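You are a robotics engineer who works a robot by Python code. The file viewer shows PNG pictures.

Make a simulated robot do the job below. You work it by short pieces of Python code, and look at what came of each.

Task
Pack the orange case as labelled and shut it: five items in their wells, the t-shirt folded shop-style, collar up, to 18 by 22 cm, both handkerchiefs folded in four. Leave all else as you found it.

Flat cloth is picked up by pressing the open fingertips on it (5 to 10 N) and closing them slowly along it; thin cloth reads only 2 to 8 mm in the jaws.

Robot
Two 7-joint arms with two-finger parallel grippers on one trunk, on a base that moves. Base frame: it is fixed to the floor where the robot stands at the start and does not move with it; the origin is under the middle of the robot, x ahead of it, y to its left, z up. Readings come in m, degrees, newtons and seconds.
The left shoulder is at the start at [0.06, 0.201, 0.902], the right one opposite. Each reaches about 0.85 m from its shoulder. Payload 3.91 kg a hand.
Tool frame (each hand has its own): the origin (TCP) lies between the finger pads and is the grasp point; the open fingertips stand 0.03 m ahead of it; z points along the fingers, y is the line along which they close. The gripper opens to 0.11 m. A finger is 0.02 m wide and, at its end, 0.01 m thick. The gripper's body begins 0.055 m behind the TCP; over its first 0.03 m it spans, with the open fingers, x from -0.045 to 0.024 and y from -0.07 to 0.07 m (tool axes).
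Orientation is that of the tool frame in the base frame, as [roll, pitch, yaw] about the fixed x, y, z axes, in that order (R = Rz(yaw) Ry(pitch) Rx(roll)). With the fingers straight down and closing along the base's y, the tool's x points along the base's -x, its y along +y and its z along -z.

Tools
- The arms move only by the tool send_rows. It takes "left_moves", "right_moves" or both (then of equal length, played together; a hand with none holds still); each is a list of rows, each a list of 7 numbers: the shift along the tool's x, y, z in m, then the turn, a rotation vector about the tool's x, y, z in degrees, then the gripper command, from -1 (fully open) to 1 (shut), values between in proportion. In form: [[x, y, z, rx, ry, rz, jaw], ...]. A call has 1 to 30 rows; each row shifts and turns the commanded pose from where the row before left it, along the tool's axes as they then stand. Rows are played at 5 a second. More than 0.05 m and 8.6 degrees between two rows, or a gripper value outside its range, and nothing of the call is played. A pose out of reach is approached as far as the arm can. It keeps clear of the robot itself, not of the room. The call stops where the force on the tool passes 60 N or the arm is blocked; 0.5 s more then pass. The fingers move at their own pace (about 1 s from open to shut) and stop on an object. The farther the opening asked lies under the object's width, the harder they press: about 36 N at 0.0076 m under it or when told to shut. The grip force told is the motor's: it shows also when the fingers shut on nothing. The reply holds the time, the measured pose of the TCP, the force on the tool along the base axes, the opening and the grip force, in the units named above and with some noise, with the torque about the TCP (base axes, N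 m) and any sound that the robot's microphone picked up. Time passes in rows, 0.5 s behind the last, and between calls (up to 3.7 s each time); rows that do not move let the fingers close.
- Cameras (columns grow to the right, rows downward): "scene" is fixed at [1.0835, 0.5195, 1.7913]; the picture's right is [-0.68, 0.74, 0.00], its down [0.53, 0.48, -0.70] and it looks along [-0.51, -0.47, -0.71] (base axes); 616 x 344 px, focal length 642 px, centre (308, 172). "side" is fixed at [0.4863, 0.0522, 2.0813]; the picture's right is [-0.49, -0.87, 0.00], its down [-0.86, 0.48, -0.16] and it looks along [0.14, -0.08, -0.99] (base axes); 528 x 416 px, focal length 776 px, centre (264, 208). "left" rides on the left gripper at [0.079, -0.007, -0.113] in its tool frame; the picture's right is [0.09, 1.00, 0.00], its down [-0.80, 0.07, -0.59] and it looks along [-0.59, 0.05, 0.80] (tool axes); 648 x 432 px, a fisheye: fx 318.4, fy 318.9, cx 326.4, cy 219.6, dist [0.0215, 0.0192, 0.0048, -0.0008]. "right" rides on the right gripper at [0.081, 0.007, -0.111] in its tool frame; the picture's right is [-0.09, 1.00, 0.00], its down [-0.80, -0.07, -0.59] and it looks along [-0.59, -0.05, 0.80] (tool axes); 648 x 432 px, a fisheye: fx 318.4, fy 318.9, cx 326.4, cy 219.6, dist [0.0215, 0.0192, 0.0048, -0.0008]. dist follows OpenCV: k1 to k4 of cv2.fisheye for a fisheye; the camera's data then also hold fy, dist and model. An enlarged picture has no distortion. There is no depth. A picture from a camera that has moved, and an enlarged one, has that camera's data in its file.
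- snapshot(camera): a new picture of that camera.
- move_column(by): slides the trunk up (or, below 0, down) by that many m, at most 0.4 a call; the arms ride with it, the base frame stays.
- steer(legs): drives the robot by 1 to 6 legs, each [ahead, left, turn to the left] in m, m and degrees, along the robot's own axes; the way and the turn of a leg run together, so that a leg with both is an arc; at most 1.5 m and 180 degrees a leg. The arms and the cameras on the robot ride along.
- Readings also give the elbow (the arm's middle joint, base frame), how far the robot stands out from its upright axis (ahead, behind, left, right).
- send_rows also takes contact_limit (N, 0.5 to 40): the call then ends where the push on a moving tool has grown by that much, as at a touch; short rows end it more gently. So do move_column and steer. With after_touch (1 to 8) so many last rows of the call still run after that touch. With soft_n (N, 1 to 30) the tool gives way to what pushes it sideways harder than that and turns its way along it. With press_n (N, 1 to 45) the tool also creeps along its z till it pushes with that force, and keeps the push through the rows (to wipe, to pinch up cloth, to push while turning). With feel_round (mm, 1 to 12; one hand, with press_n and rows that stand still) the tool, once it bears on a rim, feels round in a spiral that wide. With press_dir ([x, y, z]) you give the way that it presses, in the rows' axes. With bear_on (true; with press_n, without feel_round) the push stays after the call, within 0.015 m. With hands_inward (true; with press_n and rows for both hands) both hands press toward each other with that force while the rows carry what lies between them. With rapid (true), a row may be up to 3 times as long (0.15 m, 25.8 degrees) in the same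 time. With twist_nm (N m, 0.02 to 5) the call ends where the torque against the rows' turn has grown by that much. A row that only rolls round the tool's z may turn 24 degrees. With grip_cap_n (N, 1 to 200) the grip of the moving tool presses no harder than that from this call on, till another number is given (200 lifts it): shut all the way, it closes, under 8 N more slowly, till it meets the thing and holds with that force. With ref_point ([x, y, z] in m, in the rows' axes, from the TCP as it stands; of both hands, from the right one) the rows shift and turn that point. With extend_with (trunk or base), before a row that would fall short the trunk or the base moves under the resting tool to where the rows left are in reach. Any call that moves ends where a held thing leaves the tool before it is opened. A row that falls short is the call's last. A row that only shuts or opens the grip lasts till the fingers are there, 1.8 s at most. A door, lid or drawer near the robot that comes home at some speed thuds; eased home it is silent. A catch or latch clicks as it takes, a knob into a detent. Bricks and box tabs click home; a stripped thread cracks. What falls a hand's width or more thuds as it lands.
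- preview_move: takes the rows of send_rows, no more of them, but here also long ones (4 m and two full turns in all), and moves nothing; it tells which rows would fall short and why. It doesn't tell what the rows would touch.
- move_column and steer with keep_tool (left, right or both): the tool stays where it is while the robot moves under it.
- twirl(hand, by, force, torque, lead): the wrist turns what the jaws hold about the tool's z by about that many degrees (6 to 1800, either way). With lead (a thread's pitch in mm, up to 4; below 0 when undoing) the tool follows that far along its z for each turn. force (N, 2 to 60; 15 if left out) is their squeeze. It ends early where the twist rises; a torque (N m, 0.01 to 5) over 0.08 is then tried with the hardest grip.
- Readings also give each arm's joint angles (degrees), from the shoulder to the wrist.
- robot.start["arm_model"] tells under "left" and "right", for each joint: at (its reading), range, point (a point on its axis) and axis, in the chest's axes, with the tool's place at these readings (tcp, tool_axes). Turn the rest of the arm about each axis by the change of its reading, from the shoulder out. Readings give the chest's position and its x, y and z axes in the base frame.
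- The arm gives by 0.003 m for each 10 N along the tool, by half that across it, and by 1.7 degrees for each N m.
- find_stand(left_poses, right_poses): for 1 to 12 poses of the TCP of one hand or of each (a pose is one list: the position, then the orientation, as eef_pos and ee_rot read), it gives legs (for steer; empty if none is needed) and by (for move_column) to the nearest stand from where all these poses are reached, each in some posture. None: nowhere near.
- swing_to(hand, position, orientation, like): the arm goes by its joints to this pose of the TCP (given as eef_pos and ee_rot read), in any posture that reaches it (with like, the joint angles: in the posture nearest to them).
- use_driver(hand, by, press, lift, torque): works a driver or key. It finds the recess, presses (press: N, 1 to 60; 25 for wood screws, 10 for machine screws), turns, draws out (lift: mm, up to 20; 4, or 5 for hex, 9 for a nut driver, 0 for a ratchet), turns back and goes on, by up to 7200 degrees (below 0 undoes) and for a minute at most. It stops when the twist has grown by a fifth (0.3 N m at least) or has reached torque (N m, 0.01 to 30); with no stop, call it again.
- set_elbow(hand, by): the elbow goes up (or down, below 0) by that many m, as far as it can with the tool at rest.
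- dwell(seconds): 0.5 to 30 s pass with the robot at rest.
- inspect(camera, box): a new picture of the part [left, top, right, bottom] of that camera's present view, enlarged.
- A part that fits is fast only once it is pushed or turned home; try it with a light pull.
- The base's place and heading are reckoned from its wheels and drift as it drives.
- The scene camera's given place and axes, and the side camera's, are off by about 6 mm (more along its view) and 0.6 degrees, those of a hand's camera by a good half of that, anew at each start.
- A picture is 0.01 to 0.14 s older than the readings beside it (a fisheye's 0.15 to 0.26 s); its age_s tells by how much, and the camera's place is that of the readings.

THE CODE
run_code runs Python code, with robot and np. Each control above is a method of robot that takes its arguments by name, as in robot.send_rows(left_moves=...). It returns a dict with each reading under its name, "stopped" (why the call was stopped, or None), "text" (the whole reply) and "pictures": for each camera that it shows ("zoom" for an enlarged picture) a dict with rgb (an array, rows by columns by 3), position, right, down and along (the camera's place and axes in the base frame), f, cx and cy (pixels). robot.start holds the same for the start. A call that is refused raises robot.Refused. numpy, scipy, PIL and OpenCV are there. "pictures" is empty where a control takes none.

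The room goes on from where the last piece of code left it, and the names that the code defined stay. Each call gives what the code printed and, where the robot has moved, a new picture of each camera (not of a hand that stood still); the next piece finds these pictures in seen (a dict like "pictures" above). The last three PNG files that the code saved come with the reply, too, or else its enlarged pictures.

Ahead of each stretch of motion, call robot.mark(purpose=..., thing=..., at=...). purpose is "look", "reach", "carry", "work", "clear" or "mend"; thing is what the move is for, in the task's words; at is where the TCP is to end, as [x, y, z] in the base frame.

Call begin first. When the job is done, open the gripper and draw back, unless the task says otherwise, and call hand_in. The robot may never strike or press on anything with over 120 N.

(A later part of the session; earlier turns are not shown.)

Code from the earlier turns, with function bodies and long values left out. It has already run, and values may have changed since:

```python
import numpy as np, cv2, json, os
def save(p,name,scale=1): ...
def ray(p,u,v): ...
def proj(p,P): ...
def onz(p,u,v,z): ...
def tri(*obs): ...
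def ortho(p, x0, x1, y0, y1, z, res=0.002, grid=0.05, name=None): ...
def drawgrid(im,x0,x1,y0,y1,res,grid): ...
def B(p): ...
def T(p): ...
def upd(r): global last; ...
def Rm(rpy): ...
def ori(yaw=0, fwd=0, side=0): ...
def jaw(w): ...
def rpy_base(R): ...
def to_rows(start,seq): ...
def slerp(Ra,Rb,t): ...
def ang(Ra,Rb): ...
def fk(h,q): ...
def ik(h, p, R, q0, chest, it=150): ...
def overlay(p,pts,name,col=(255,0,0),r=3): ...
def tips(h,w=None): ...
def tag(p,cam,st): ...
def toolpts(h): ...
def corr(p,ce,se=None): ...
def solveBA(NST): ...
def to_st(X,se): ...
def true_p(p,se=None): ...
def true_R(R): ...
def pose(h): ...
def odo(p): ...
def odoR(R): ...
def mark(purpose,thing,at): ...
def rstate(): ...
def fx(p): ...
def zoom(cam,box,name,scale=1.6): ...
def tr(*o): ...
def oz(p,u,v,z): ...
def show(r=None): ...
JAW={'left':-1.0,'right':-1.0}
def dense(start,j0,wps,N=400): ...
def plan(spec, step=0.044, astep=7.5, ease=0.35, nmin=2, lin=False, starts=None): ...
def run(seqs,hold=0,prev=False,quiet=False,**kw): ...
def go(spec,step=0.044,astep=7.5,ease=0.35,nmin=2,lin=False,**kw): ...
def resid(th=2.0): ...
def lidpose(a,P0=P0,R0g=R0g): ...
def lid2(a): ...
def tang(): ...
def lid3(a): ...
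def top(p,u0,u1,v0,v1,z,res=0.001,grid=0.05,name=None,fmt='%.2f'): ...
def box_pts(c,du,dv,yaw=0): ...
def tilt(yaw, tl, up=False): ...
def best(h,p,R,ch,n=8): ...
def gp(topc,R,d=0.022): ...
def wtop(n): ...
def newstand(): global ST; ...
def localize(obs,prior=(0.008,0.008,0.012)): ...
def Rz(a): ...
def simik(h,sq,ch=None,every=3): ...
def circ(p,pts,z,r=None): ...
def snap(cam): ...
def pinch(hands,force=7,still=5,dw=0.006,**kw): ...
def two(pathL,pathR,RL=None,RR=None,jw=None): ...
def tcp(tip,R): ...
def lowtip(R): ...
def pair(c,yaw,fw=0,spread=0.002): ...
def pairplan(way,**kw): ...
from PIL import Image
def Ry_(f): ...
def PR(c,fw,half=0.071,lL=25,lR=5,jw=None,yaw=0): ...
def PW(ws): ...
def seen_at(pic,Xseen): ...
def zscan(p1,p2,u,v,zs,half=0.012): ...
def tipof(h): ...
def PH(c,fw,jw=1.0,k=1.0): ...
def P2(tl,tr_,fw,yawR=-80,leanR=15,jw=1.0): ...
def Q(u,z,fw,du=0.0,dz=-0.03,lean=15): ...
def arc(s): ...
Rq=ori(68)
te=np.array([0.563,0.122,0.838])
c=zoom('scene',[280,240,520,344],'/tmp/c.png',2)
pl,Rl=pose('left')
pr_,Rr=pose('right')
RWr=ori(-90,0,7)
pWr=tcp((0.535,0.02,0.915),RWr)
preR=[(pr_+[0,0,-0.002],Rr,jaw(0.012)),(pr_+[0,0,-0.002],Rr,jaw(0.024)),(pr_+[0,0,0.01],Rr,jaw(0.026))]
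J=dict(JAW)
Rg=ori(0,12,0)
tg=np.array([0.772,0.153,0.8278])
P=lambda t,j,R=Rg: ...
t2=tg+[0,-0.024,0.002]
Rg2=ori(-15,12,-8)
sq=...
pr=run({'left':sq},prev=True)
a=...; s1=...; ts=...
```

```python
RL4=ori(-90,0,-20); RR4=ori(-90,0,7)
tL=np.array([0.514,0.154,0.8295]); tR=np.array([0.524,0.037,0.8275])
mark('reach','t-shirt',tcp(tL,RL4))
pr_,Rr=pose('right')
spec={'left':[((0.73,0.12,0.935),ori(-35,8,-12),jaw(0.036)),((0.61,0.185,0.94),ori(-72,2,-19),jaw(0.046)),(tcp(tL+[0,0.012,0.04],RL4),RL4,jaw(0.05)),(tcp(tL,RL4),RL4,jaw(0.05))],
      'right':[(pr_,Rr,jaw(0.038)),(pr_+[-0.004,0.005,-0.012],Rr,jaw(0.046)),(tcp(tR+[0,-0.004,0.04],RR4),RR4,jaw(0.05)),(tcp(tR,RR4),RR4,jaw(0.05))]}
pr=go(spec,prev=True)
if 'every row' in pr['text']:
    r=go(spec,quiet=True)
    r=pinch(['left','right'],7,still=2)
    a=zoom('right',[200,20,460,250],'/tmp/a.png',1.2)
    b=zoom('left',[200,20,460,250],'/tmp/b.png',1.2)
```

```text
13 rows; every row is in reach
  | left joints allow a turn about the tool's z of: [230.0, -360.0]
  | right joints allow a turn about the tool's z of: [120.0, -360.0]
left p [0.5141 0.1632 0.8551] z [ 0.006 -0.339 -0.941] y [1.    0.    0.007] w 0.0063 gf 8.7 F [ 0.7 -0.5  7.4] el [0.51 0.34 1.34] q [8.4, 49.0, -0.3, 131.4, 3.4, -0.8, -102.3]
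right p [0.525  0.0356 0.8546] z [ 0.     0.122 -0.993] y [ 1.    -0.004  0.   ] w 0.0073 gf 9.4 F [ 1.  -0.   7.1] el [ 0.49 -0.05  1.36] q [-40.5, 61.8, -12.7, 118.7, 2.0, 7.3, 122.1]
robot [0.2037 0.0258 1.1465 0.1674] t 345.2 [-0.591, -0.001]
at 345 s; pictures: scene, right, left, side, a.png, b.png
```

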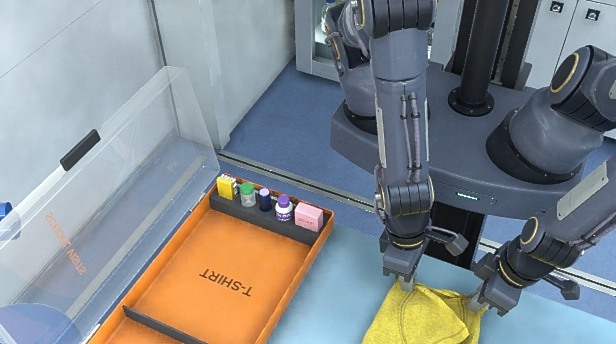

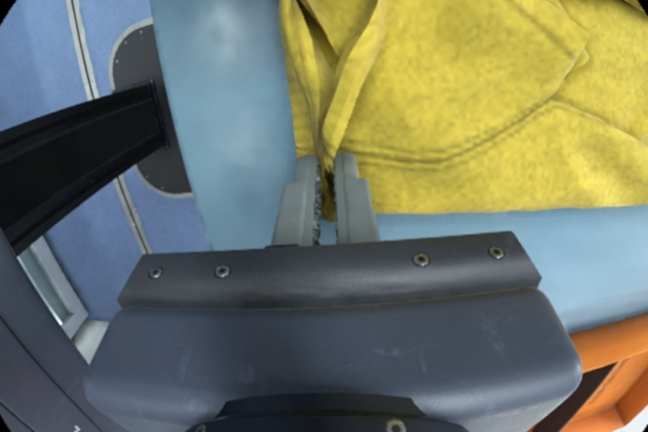

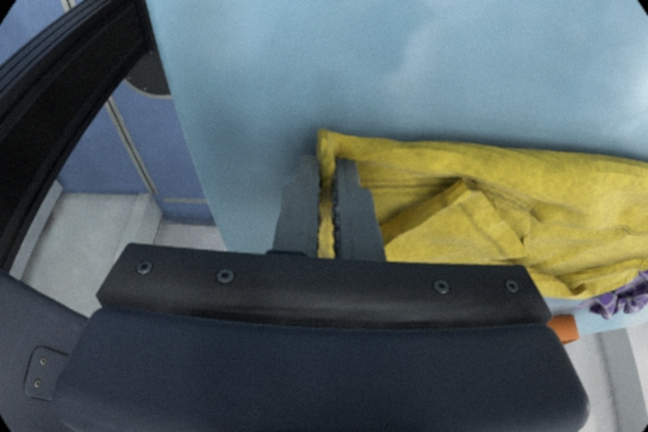

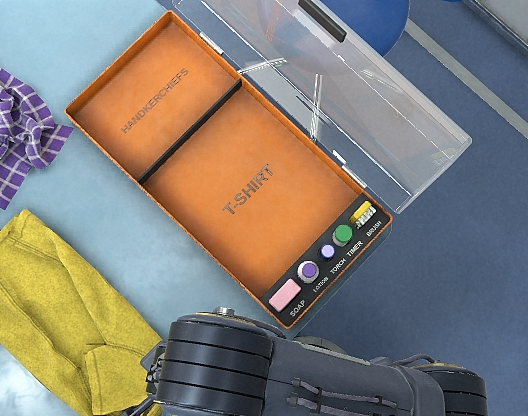

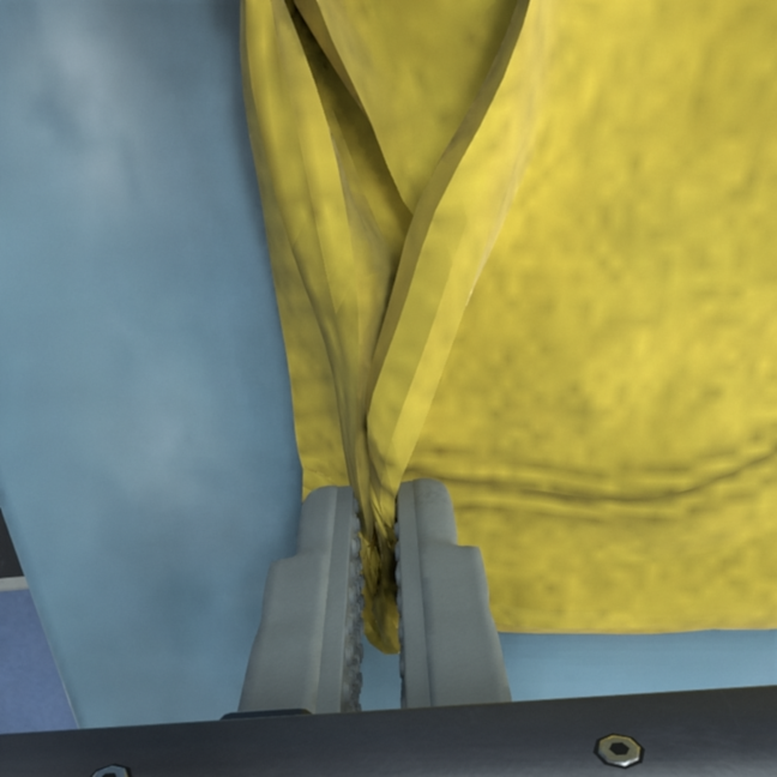

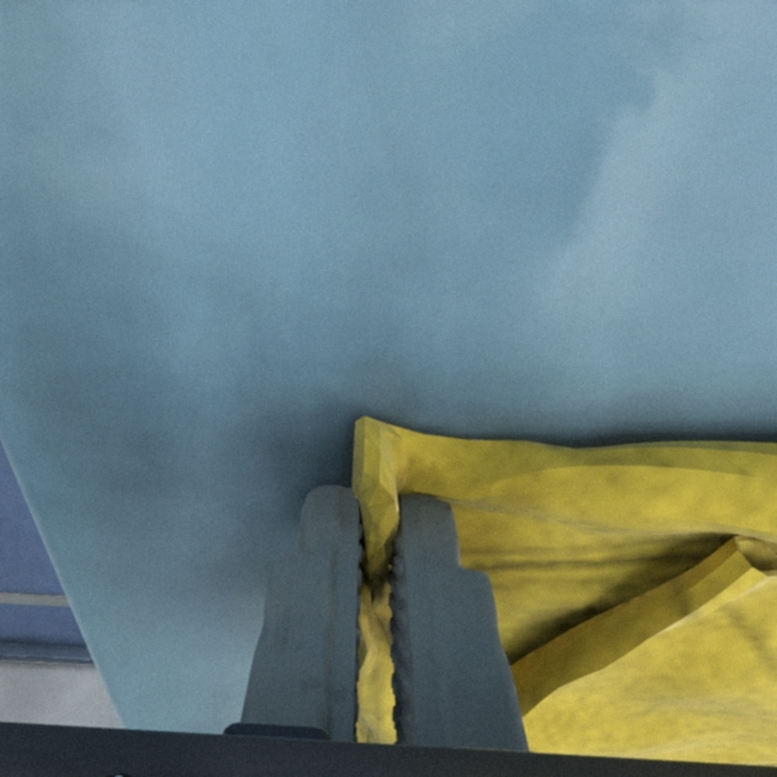

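```python
s1=zoom('side',[0,166,304,416],'/tmp/s.png',2)
im=top(s1,0.84,0.94,0.0,0.10,0.83,res=0.0005,grid=0)
yel=(im[...,0].astype(int)-im[...,2]>70)&(im[...,1]>120)
rows_=np.where(yel[:,110:150].mean(1)>0.5)[0]; uh=0.94-rows_.min()*0.0005; print('hem u',uh)
tl0,tr0=tipof('left'),tipof('right'); print(tl0,tr0)
eL=np.array([uh-0.046,tl0[1]+0.002,0.8405]); eR=np.array([uh-0.054,tr0[1]+0.002,0.8385])
ws=[]
for th in (12,35,62,90,118,145,166,180):
    s=(1-np.cos(np.radians(th)))/2; h=0.135*np.sin(np.radians(th)); fw=8*np.sin(np.radians(th))
    RL=Ry_(fw)@RL4; RR=Ry_(fw)@RR4
    ws.append({'left':(tcp(tl0+(eL-tl0)*s+[0,0,h],RL),RL,1.0),'right':(tcp(tr0+(eR-tr0)*s+[0,0,h],RR),RR,1.0)})
mark('work','t-shirt',ws[-1]['left'][0])
pr=go(PW(ws),prev=True,step=0.04)
if 'every row' in pr['text'] and 0.87<uh<0.92:
    r=go(PW(ws),step=0.04,hold=1)
    s1=zoom('side',[0,166,304,416],'/tmp/s.png',2)
    a=zoom('right',[0,0,448,280],'/tmp/a.png',1.4)
    b=zoom('left',[0,0,448,280],'/tmp/b.png',1.4)
    ts=[top(x,0.62,0.94,-0.04,0.24,0.838,res=0.0006,grid=0.02) for x in (b,s1,a)]
    Image.fromarray(np.hstack(ts)).save('/tmp/t.png')
```

```text
hem u 0.8999999999999999
[0.5142 0.1531 0.8269] [0.525  0.0392 0.8248]
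14 rows; every row is in reach
  | left joints allow a turn about the tool's z of: [90.0, -280.0]
  | right joints allow a turn about the tool's z of: [70.0, -290.0]
left p [0.8543 0.1648 0.8656] z [ 0.001 -0.345 -0.938] y [ 1.    -0.002  0.002] w 0.0056 gf 7.3 F [ 0.7 -0.3  3.7] el [0.59 0.27 1.22] q [2.5, 75.1, -2.4, 47.0, 2.9, 57.8, -95.0]
right p [0.8454 0.0377 0.8656] z [ 0.001  0.122 -0.993] y [1.    0.004 0.002] w 0.0059 gf 4.7 F [ 0.7 -0.7  2.8] el [ 0.58 -0.08  1.21] q [-19.1, 84.9, -14.7, 38.4, 2.5, 60.7, 105.9]
robot [0.2053 0.0255 1.1461 0.1674] t 348.7 [-0.591, -0.001]
at 349 s; pictures: scene, right, left, side, a.png, b.png, t.png
```

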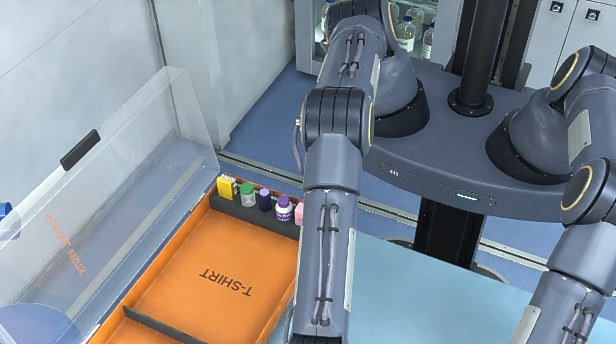

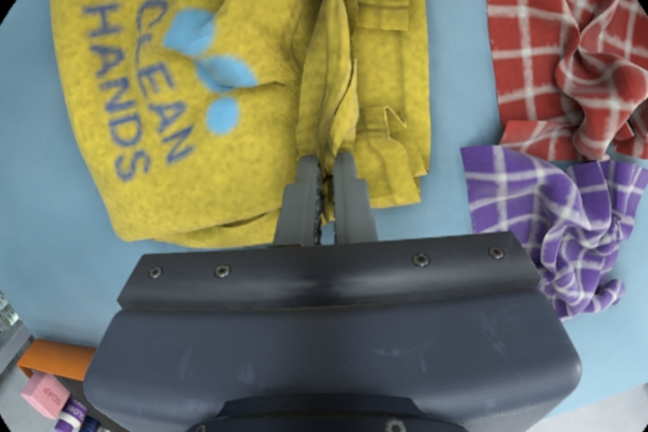

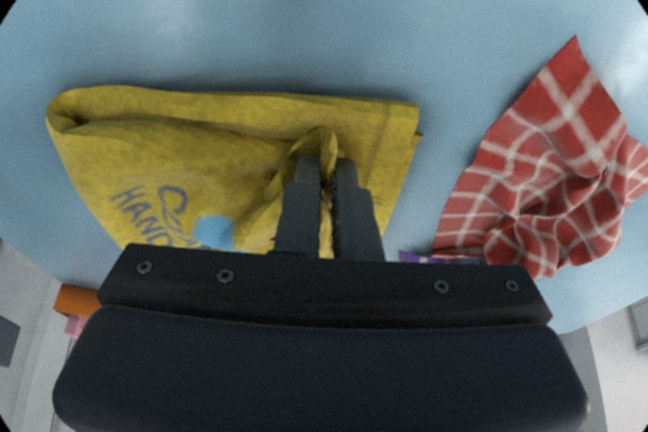

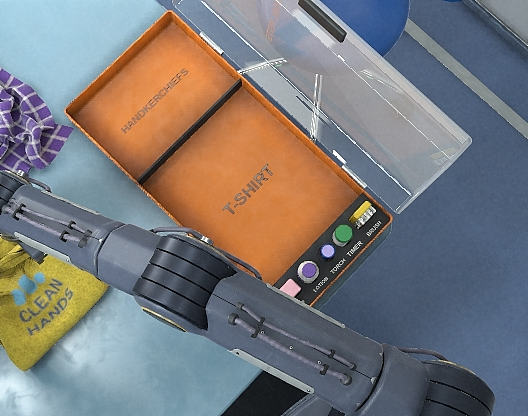

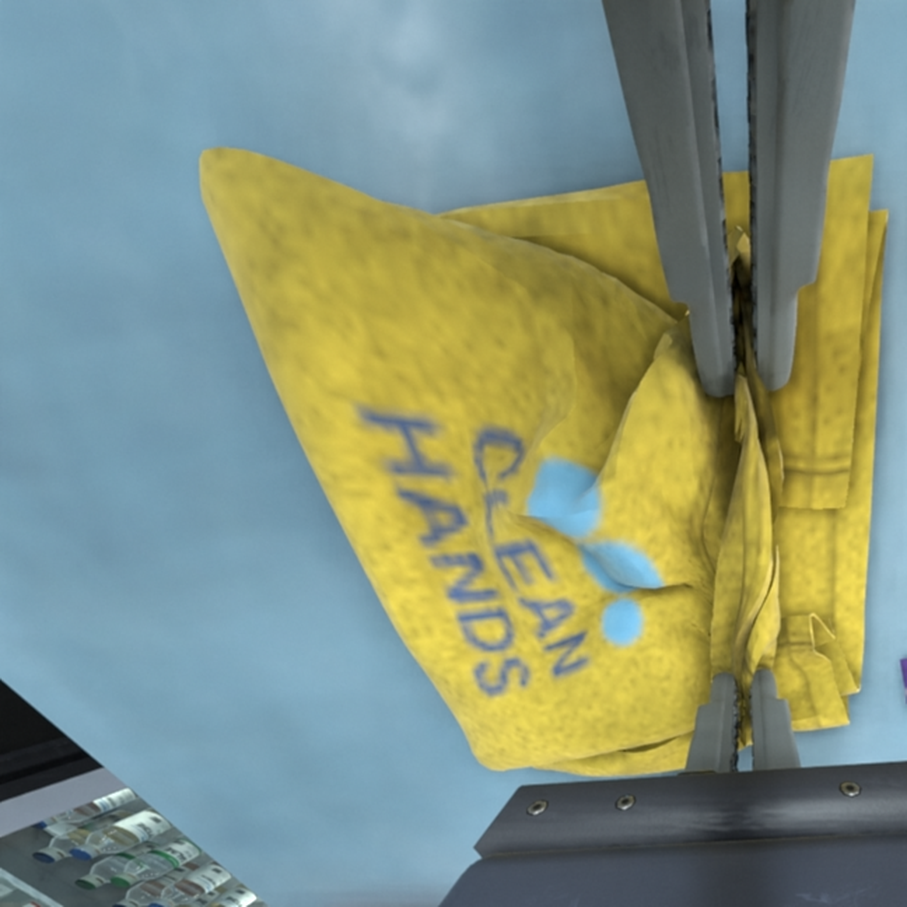

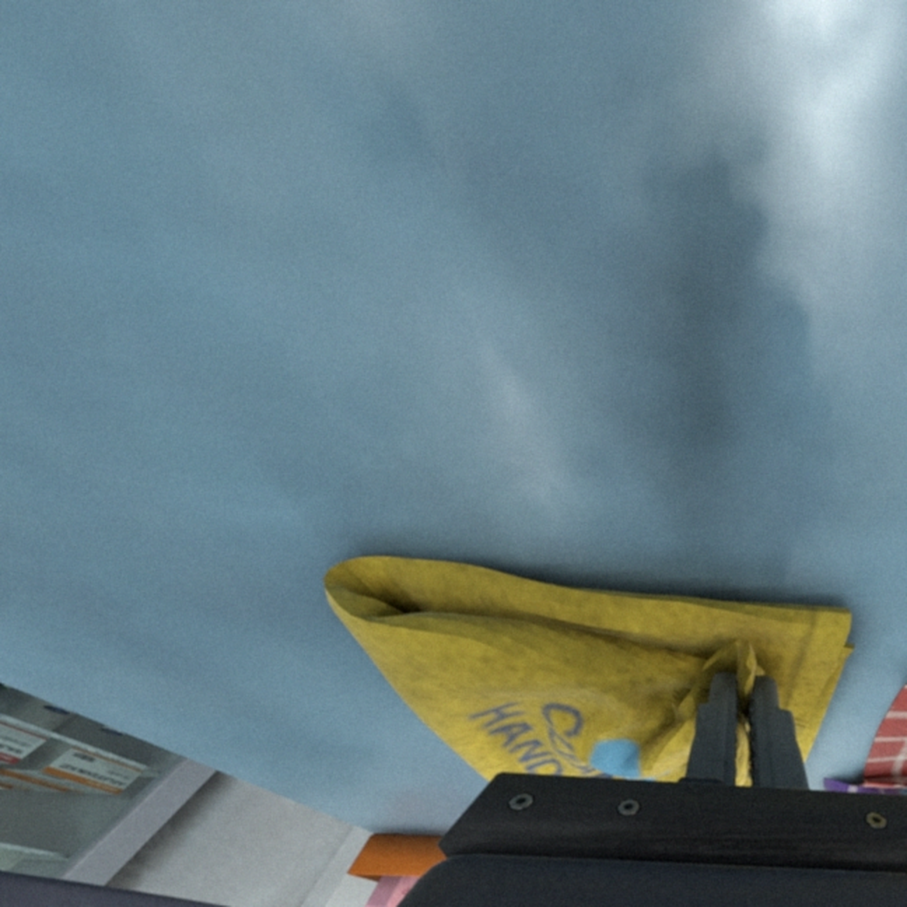

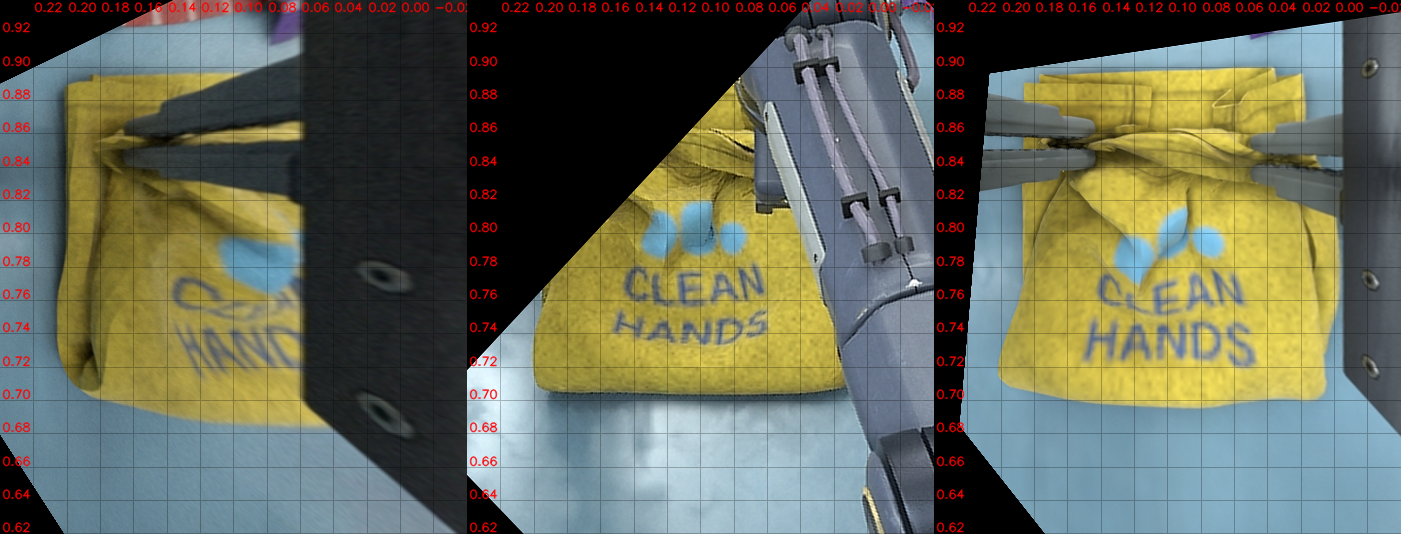

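```python
tl0,tr0=tipof('left'),tipof('right')
steps=[(0.004,0.003,1.0,2),(0.009,0.004,1.0,3),(0.010,0.004,jaw(0.014),4),(0.015,0.004,jaw(0.026),6),(0.025,0.004,jaw(0.028),9),(0.037,0.004,jaw(0.028),12),(0.048,0.006,jaw(0.028),14),(0.052,0.02,jaw(0.03),15),(0.046,0.045,jaw(0.04),13),(0.028,0.062,jaw(0.055),8),(0.015,0.066,jaw(0.065),3)]
sq={'left':[],'right':[]}
for du,dz,j,fw in steps:
    RL=Ry_(fw)@RL4; RR=Ry_(fw)@RR4
    sq['left'].append((tcp(tl0+[du,0,dz],RL),RL,j)); sq['right'].append((tcp(tr0+[du,0,dz],RR),RR,j))
mark('clear','t-shirt',sq['left'][-1][0])
pr=run(sq,prev=True)
if 'every row' in pr['text']:
    r=run(sq,hold=1)
    s1=zoom('side',[0,166,304,416],'/tmp/s.png',2)
    a=zoom('right',[60,0,448,240],'/tmp/a.png',1.4)
    b=zoom('left',[60,0,448,240],'/tmp/b.png',1.4)
    ts=[top(x,0.66,0.96,-0.04,0.24,0.838,res=0.0006,grid=0.02) for x in (b,s1,a)]
    Image.fromarray(np.hstack(ts)).save('/tmp/t.png')
```

```text
11 rows; every row is in reach
  | left joints allow a turn about the tool's z of: [90.0, -280.0]
  | right joints allow a turn about the tool's z of: [70.0, -290.0]
left p [0.8686 0.1646 0.931 ] z [ 0.045 -0.337 -0.94 ] y [0.999 0.004 0.046] w 0.0648 gf 0.1 F [ 0.3 -0.3  0. ] el [0.58 0.27 1.26] q [-0.3, 69.0, -3.8, 47.6, 3.7, 60.7, -93.6]
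right p [0.8589 0.0383 0.931 ] z [ 0.048  0.12  -0.992] y [ 0.999 -0.001  0.048] w 0.0651 gf 0.2 F [ 0.4  0.4 -0.4] el [ 0.57 -0.08  1.25] q [-21.5, 79.0, -15.8, 38.9, 2.3, 63.8, 106.7]
robot [0.2056 0.0257 1.1474 0.1674] t 351.9 [-0.591, -0.001]
at 352 s; pictures: scene, right, left, side, a.png, b.png, t.png
```

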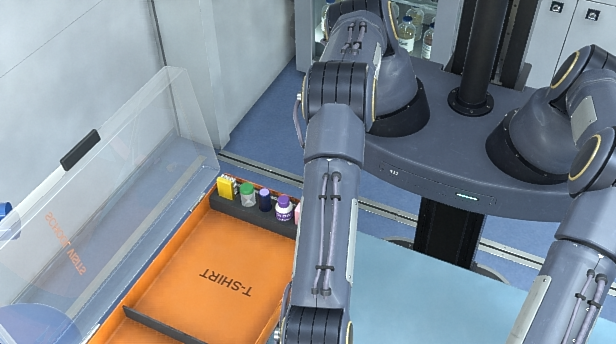

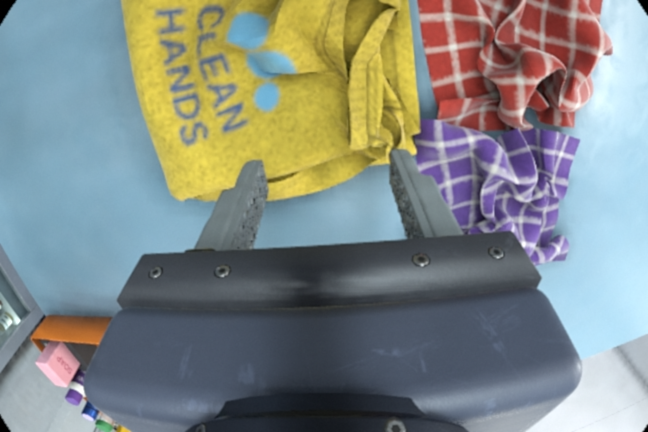

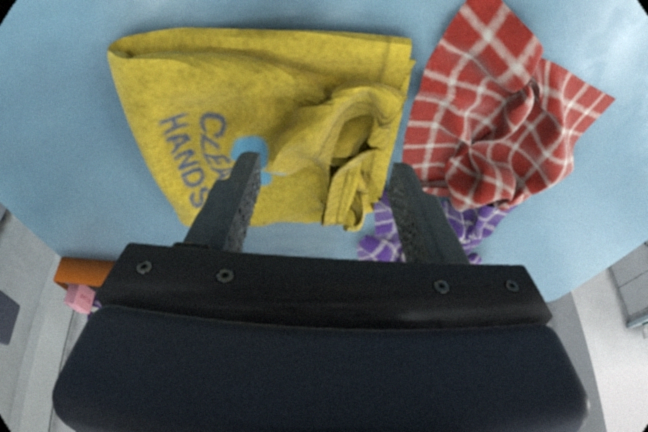

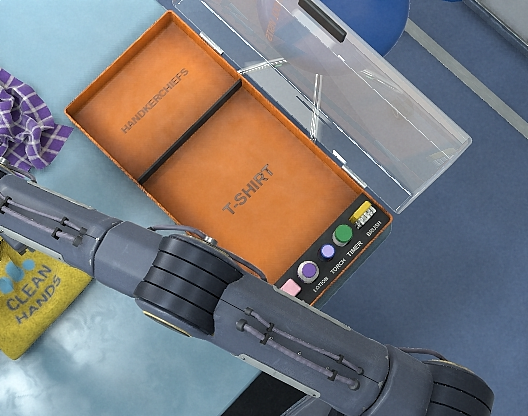

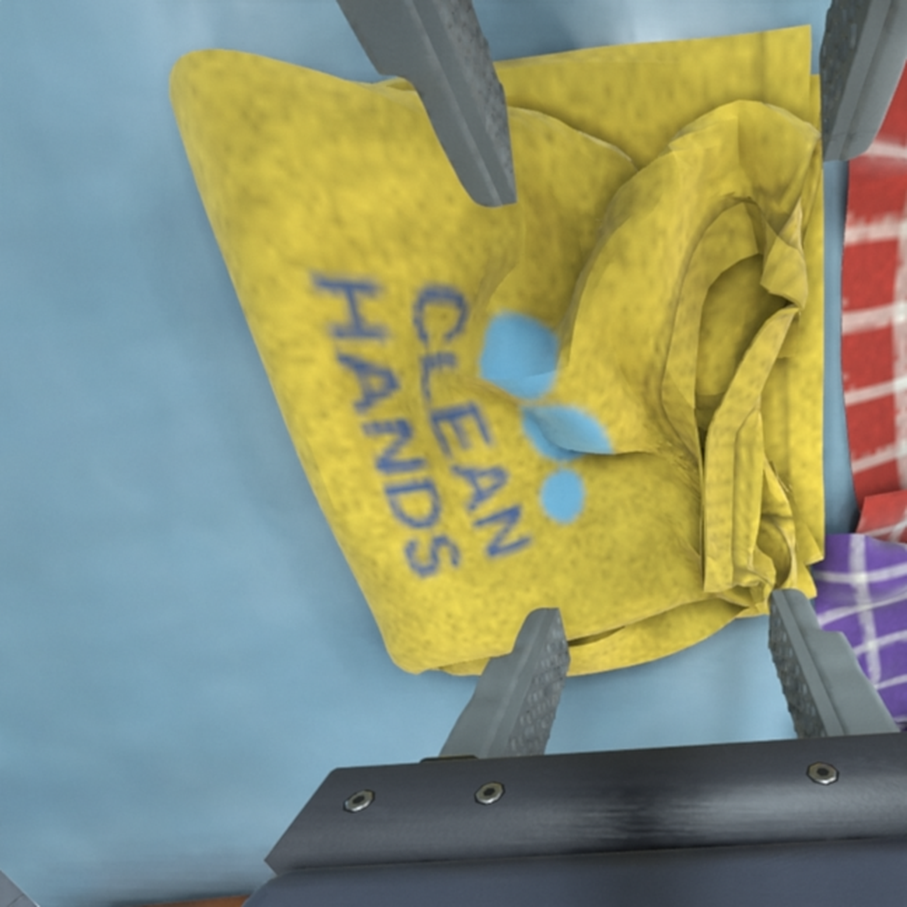

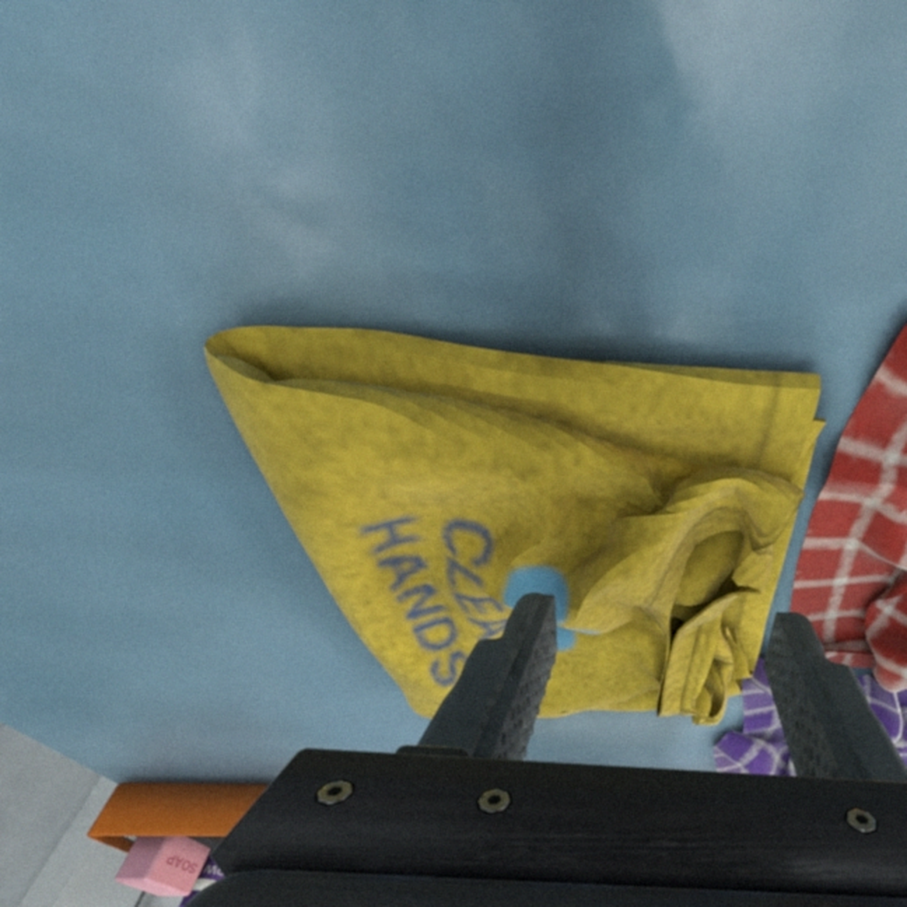

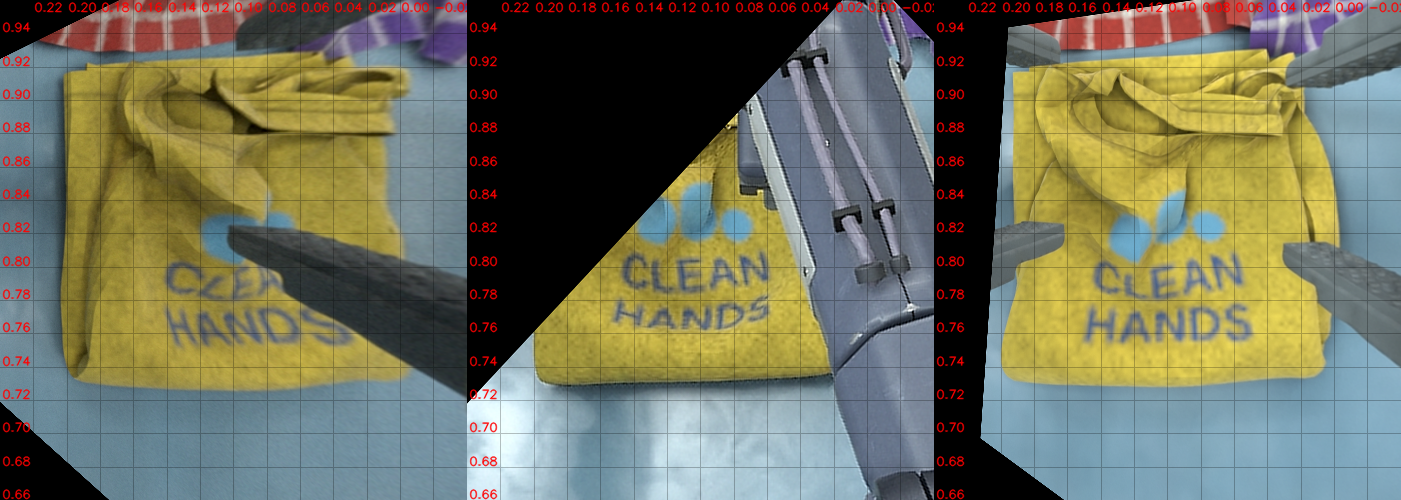

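```python
a=zoom('right',[250,0,450,220],'/tmp/a.png',1.6)
b=zoom('left',[240,40,440,240],'/tmp/b.png',1.6)
zs=np.arange(0.82,0.885,0.001)
a0=zoom('right',[60,0,448,240],'/tmp/a0.png',1.4); b0=zoom('left',[60,0,448,240],'/tmp/b0.png',1.4)
for u in (0.745,0.77,0.80,0.83,0.86,0.89):
    print(u,[tuple(map(float,zscan(a0,b0,u,v,zs,0.01))) for v in (0.04,0.07,0.10,0.13,0.16,0.18)])
Image.open('/tmp/a.png').save('/tmp/a1.png'); Image.open('/tmp/b.png').save('/tmp/b1.png')
```

```text
0.745 [(0.847, 0.62), (0.851, 0.59), (0.854, 0.83), (0.855, 0.81), (0.856, 0.78), (0.854, 0.73)]
0.77 [(0.824, 0.26), (0.844, 0.54), (0.84, 0.59), (0.842, 0.38), (0.855, 0.33), (0.856, 0.54)]
0.8 [(0.85, 0.11), (0.824, 0.41), (0.846, 0.3), (0.848, 0.56), (0.848, 0.45), (0.876, 0.33)]
0.83 [(0.846, 0.52), (0.829, 0.17), (0.849, 0.26), (0.853, 0.55), (0.84, 0.51), (0.877, 0.33)]
0.86 [(0.841, 0.38), (0.839, 0.66), (0.85, 0.32), (0.859, 0.54), (0.855, 0.41), (0.835, 0.47)]
0.89 [(0.828, 0.51), (0.85, 0.79), (0.849, 0.86), (0.842, 0.75), (0.855, 0.57), (0.87, 0.64)]
at 352 s; pictures: b0.png, a1.png, b1.png
```

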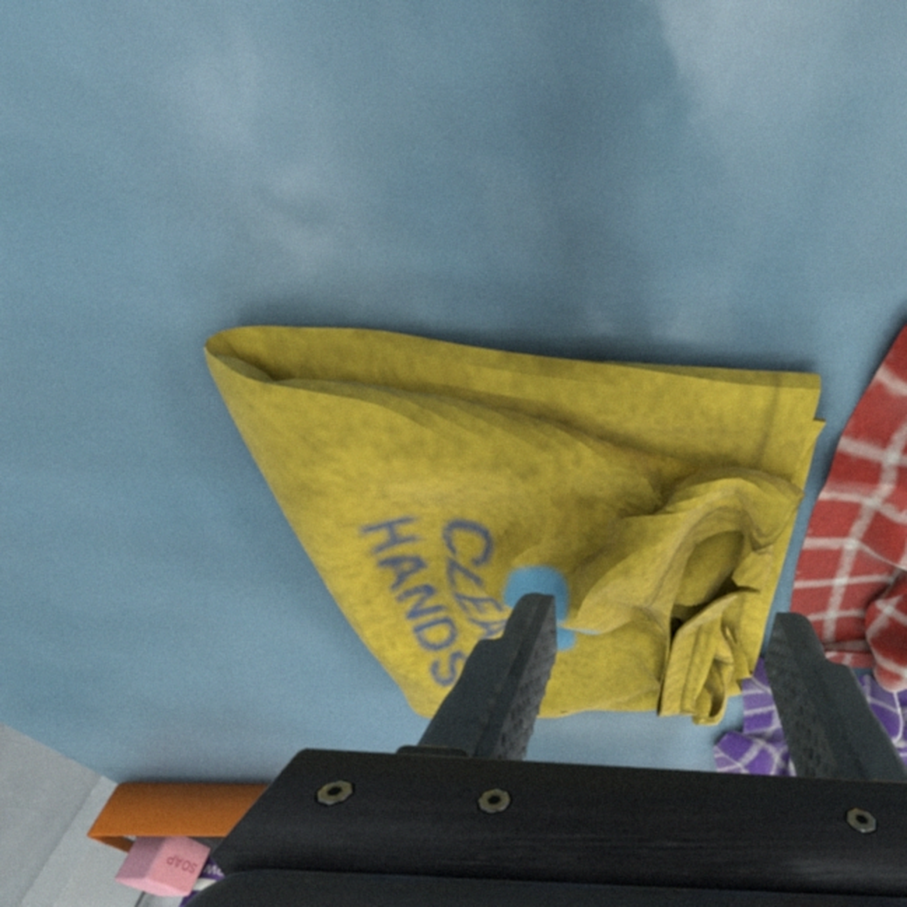

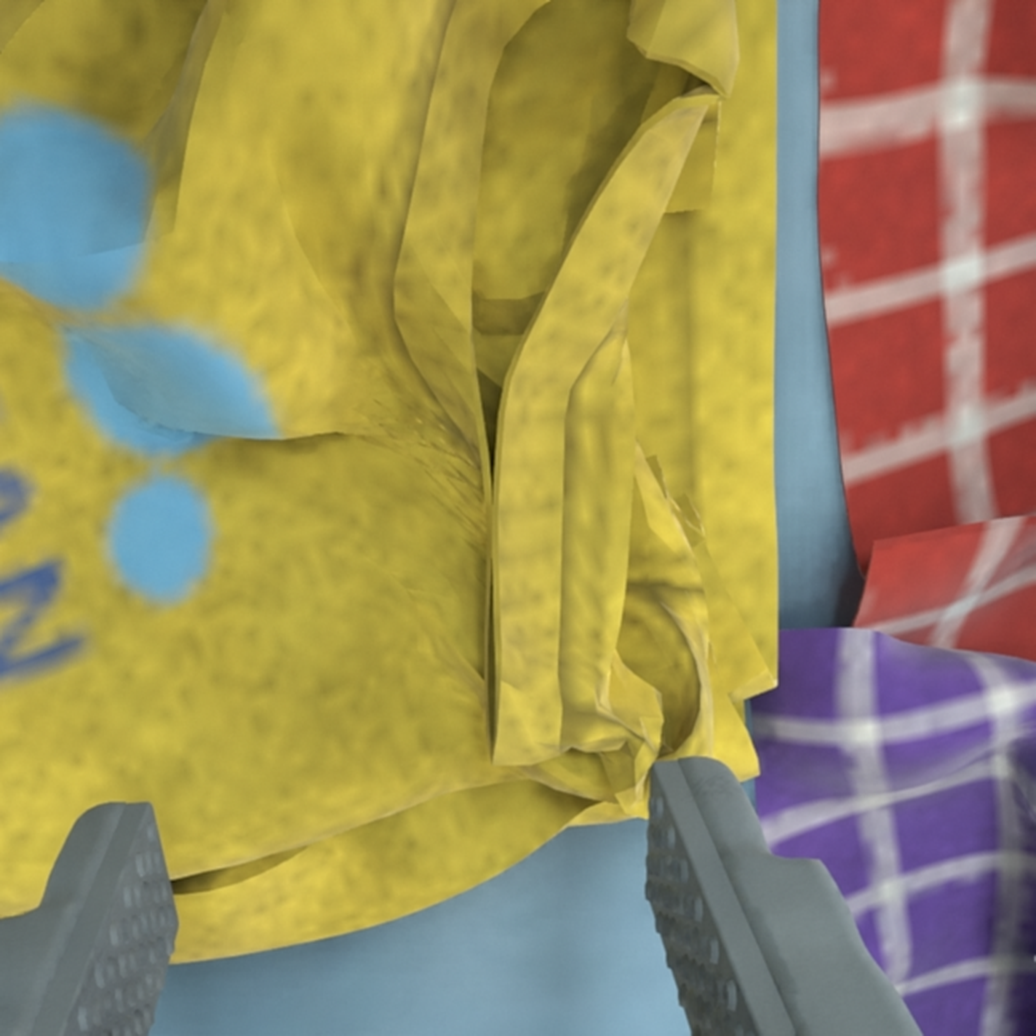

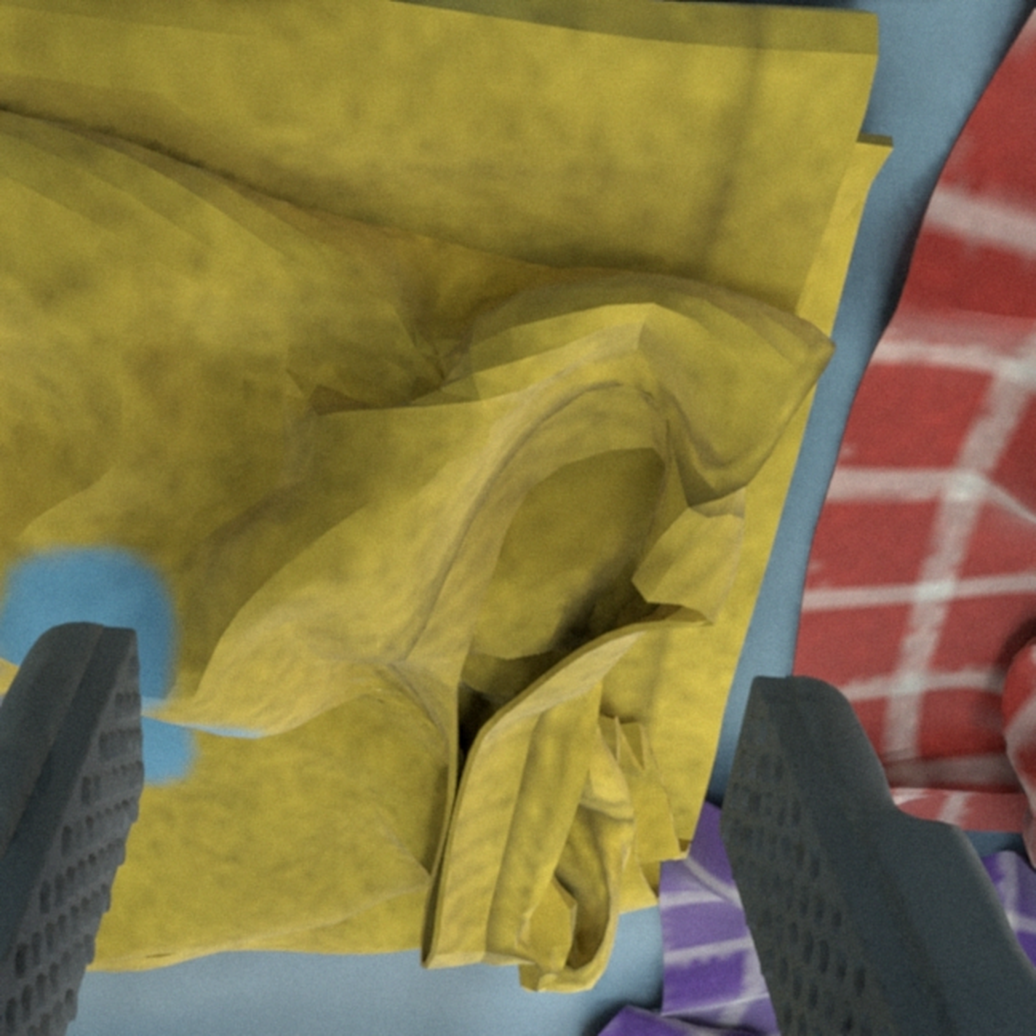

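```python
print('tipR',tr((a,495,764),(b,424,966)))
print('band R outer',tr((a,560,750),(b,487,960)))
print('band L end',tr((a,718,97),(b,710,621)))
print('tipL?',tr((a,630,38),(b,633,580)))
print('hem base R',tr((a,777,686),(b,692,842)))
print('loop',tr((a,712,715),(b,612,950)))
print('shoulder L', tr((a0,818,135),(b0,802,494)))
ts=[top(x,0.82,0.96,-0.02,0.2,0.85,res=0.0003,grid=0.02) for x in (b,a0)]
Image.fromarray(np.hstack(ts)).save('/tmp/t.png')
```

```text
tipR (array([0.877 , 0.0385, 0.8603]), [0.0, 0.0])
band R outer (array([0.8888, 0.0394, 0.8591]), [0.5, 0.5])
band L end (array([0.9128, 0.1261, 0.8543]), [0.5, 0.5])
tipL? (array([0.9002, 0.1333, 0.8545]), [0.1, 0.1])
hem base R (array([0.9344, 0.038 , 0.827 ]), [0.2, 0.2])
loop (array([0.9137, 0.0426, 0.858 ]), [0.2, 0.2])
shoulder L (array([0.9185, 0.1675, 0.8478]), [0.7, 0.7])
at 352 s; pictures: t.png
```

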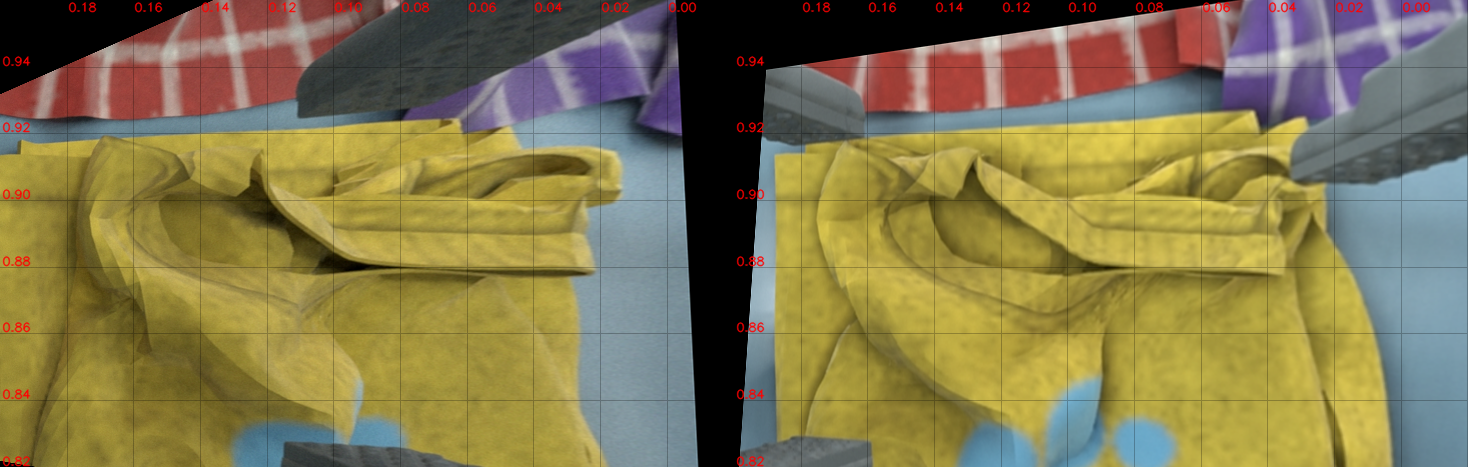

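```python
pc_=tr((a,780,628),(b,660,893)); print('purple corner approx',pc_)
a_old,b_old=a0,b0
mark('reach','t-shirt',pose('right')[0])
r=robot.steer(legs=[[0.08,0,0]],keep_tool='both'); upd(r); newstand()
r=robot.dwell(seconds=0.5); show(r)
a0=zoom('right',[60,0,448,240],'/tmp/a0.png',1.4); b0=zoom('left',[60,0,448,240],'/tmp/b0.png',1.4)
def shift_est(p_old,p_new,u0,u1,v0,v1,z):
    g=lambda p: cv2.cvtColor(top(p,u0,u1,v0,v1,z,res=0.0005,grid=0),cv2.COLOR_RGB2GRAY).astype(np.float32)
    i1,i2=g(p_old),g(p_new); win=cv2.createHanningWindow(i1.shape[::-1],cv2.CV_32F)
    (dx,dy),q=cv2.phaseCorrelate(i1-cv2.GaussianBlur(i1,(0,0),10),i2-cv2.GaussianBlur(i2,(0,0),10),win)
    return np.array([-dy*0.0005,-dx*0.0005]),q   # where things now seem to be, minus where they were
print(shift_est(a_old,a0,0.74,0.93,0.04,0.16,0.848),shift_est(b_old,b0,0.84,0.94,0.04,0.19,0.848))
```

```text
purple corner approx (array([0.9234, 0.0547, 0.8533]), [2.4, 2.4])
left p [0.8701 0.1641 0.9301] z [ 0.045 -0.337 -0.94 ] y [0.999 0.004 0.046] w 0.0648 gf 0.1 F [ 0.3 -0.3  0. ] el [0.62 0.29 1.32] q [-0.5, 56.4, -3.1, 75.3, 3.2, 45.7, -94.3]
right p [0.8609 0.0378 0.9306] z [ 0.048  0.12  -0.992] y [ 0.999 -0.001  0.048] w 0.0651 gf 0.1 F [ 0.1  0.1 -0.6] el [ 0.62 -0.09  1.32] q [-27.7, 66.6, -16.5, 68.5, 2.4, 47.7, 108.7]
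robot [0.287  0.0259 1.1474 0.1674] t 354.6 [-0.592, -0.002]
(array([ 0.0035, -0.0015]), 0.8378225862979889) (array([ 0.0025, -0.0006]), 1.0144101557731628)
at 355 s; pictures: scene, side, a0.png, b0.png
```

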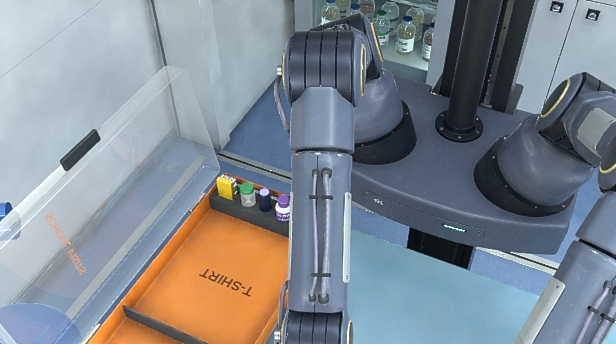

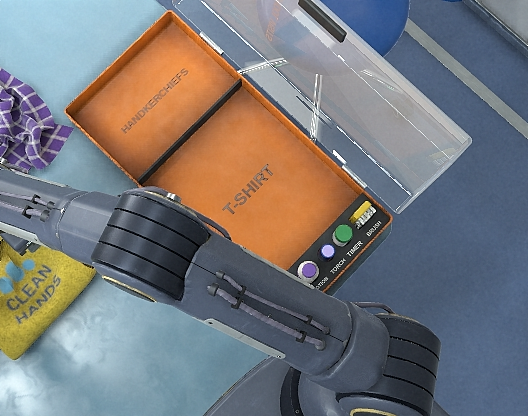

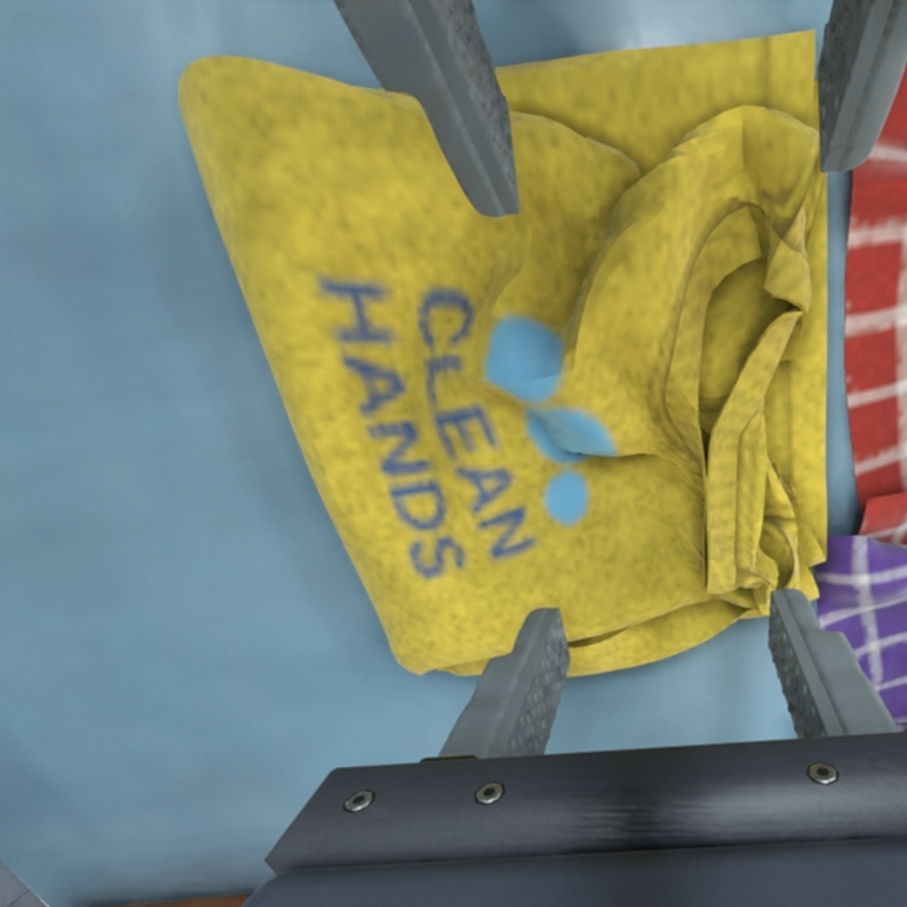

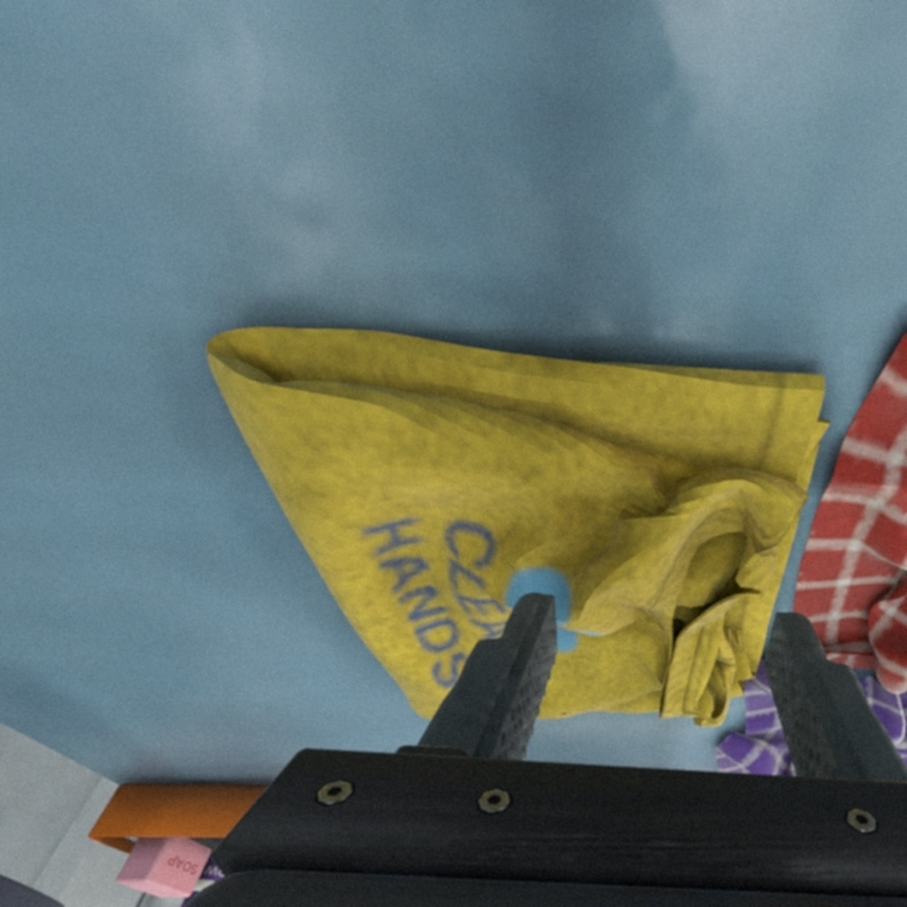

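```python
def relocate(d,pic):
    # things seem shifted by d: correct the stand
    obs=[]
    for X in ((0.80,0.05,0.84),(0.92,0.05,0.84),(0.86,0.16,0.84)):
        X=np.array(X); obs.append((X,*seen_at(pic,X+[d[0],d[1],0])))
    localize(obs,prior=(0.01,0.01,0.0005))
relocate((0.003,-0.001),a0)
RLc=ori(-90,0,-28); RRc=ori(-90,0,13)
tL=np.array([0.907,0.134,0.847]); tR=np.array([0.882,0.047,0.851])
mark('work','t-shirt',tcp(tR,RRc))
sq=plan({'left':[(tcp(tL+[-0.002,0.006,0.025],RLc),RLc,jaw(0.028)),(tcp(tL,RLc),RLc,jaw(0.027))],'right':[(tcp(tR+[0,-0.002,0.025],RRc),RRc,jaw(0.026)),(tcp(tR,RRc),RRc,jaw(0.025))]},step=0.018,nmin=5)
for x in (0.025,0.018,0.011,0.004,0.0,0.0):
    sq['left'].append((tcp(tL,RLc),RLc,jaw(x))); sq['right'].append((tcp(tR,RRc),RRc,jaw(x)))
pr=run(sq,prev=True)
if 'every row' in pr['text']:
    r=run(sq)
    a=zoom('right',[200,0,460,220],'/tmp/a.png',1.3)
```

```text
stand error [-7.9399 -6.5167  0.2159] resid mm [0. 0. 0.]
12 rows; every row is in reach
  | left joints allow a turn about the tool's z of: [90.0, -290.0]
  | right joints allow a turn about the tool's z of: [80.0, -300.0]
left p [0.907  0.1481 0.8755] z [-0.004 -0.471 -0.882] y [ 1.    -0.002 -0.003] w 0.0024 gf 35.7 F [ 0.4 -0.7  0.2] el [0.66 0.3  1.24] q [5.7, 70.7, 2.6, 57.0, 6.8, 53.3, -99.2]
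right p [0.8824 0.0403 0.8818] z [-0.002  0.225 -0.974] y [ 1.    -0.005 -0.003] w 0.0024 gf 4.0 F [ 0.4 -0.3 -0.5] el [ 0.65 -0.1   1.27] q [-19.6, 74.6, -11.7, 58.4, 6.0, 49.4, 102.7]
robot [0.2842 0.0268 1.1474 0.1675] t 362.9 [-0.592, -0.002]
at 363 s; pictures: scene, right, left, side, a.png
```

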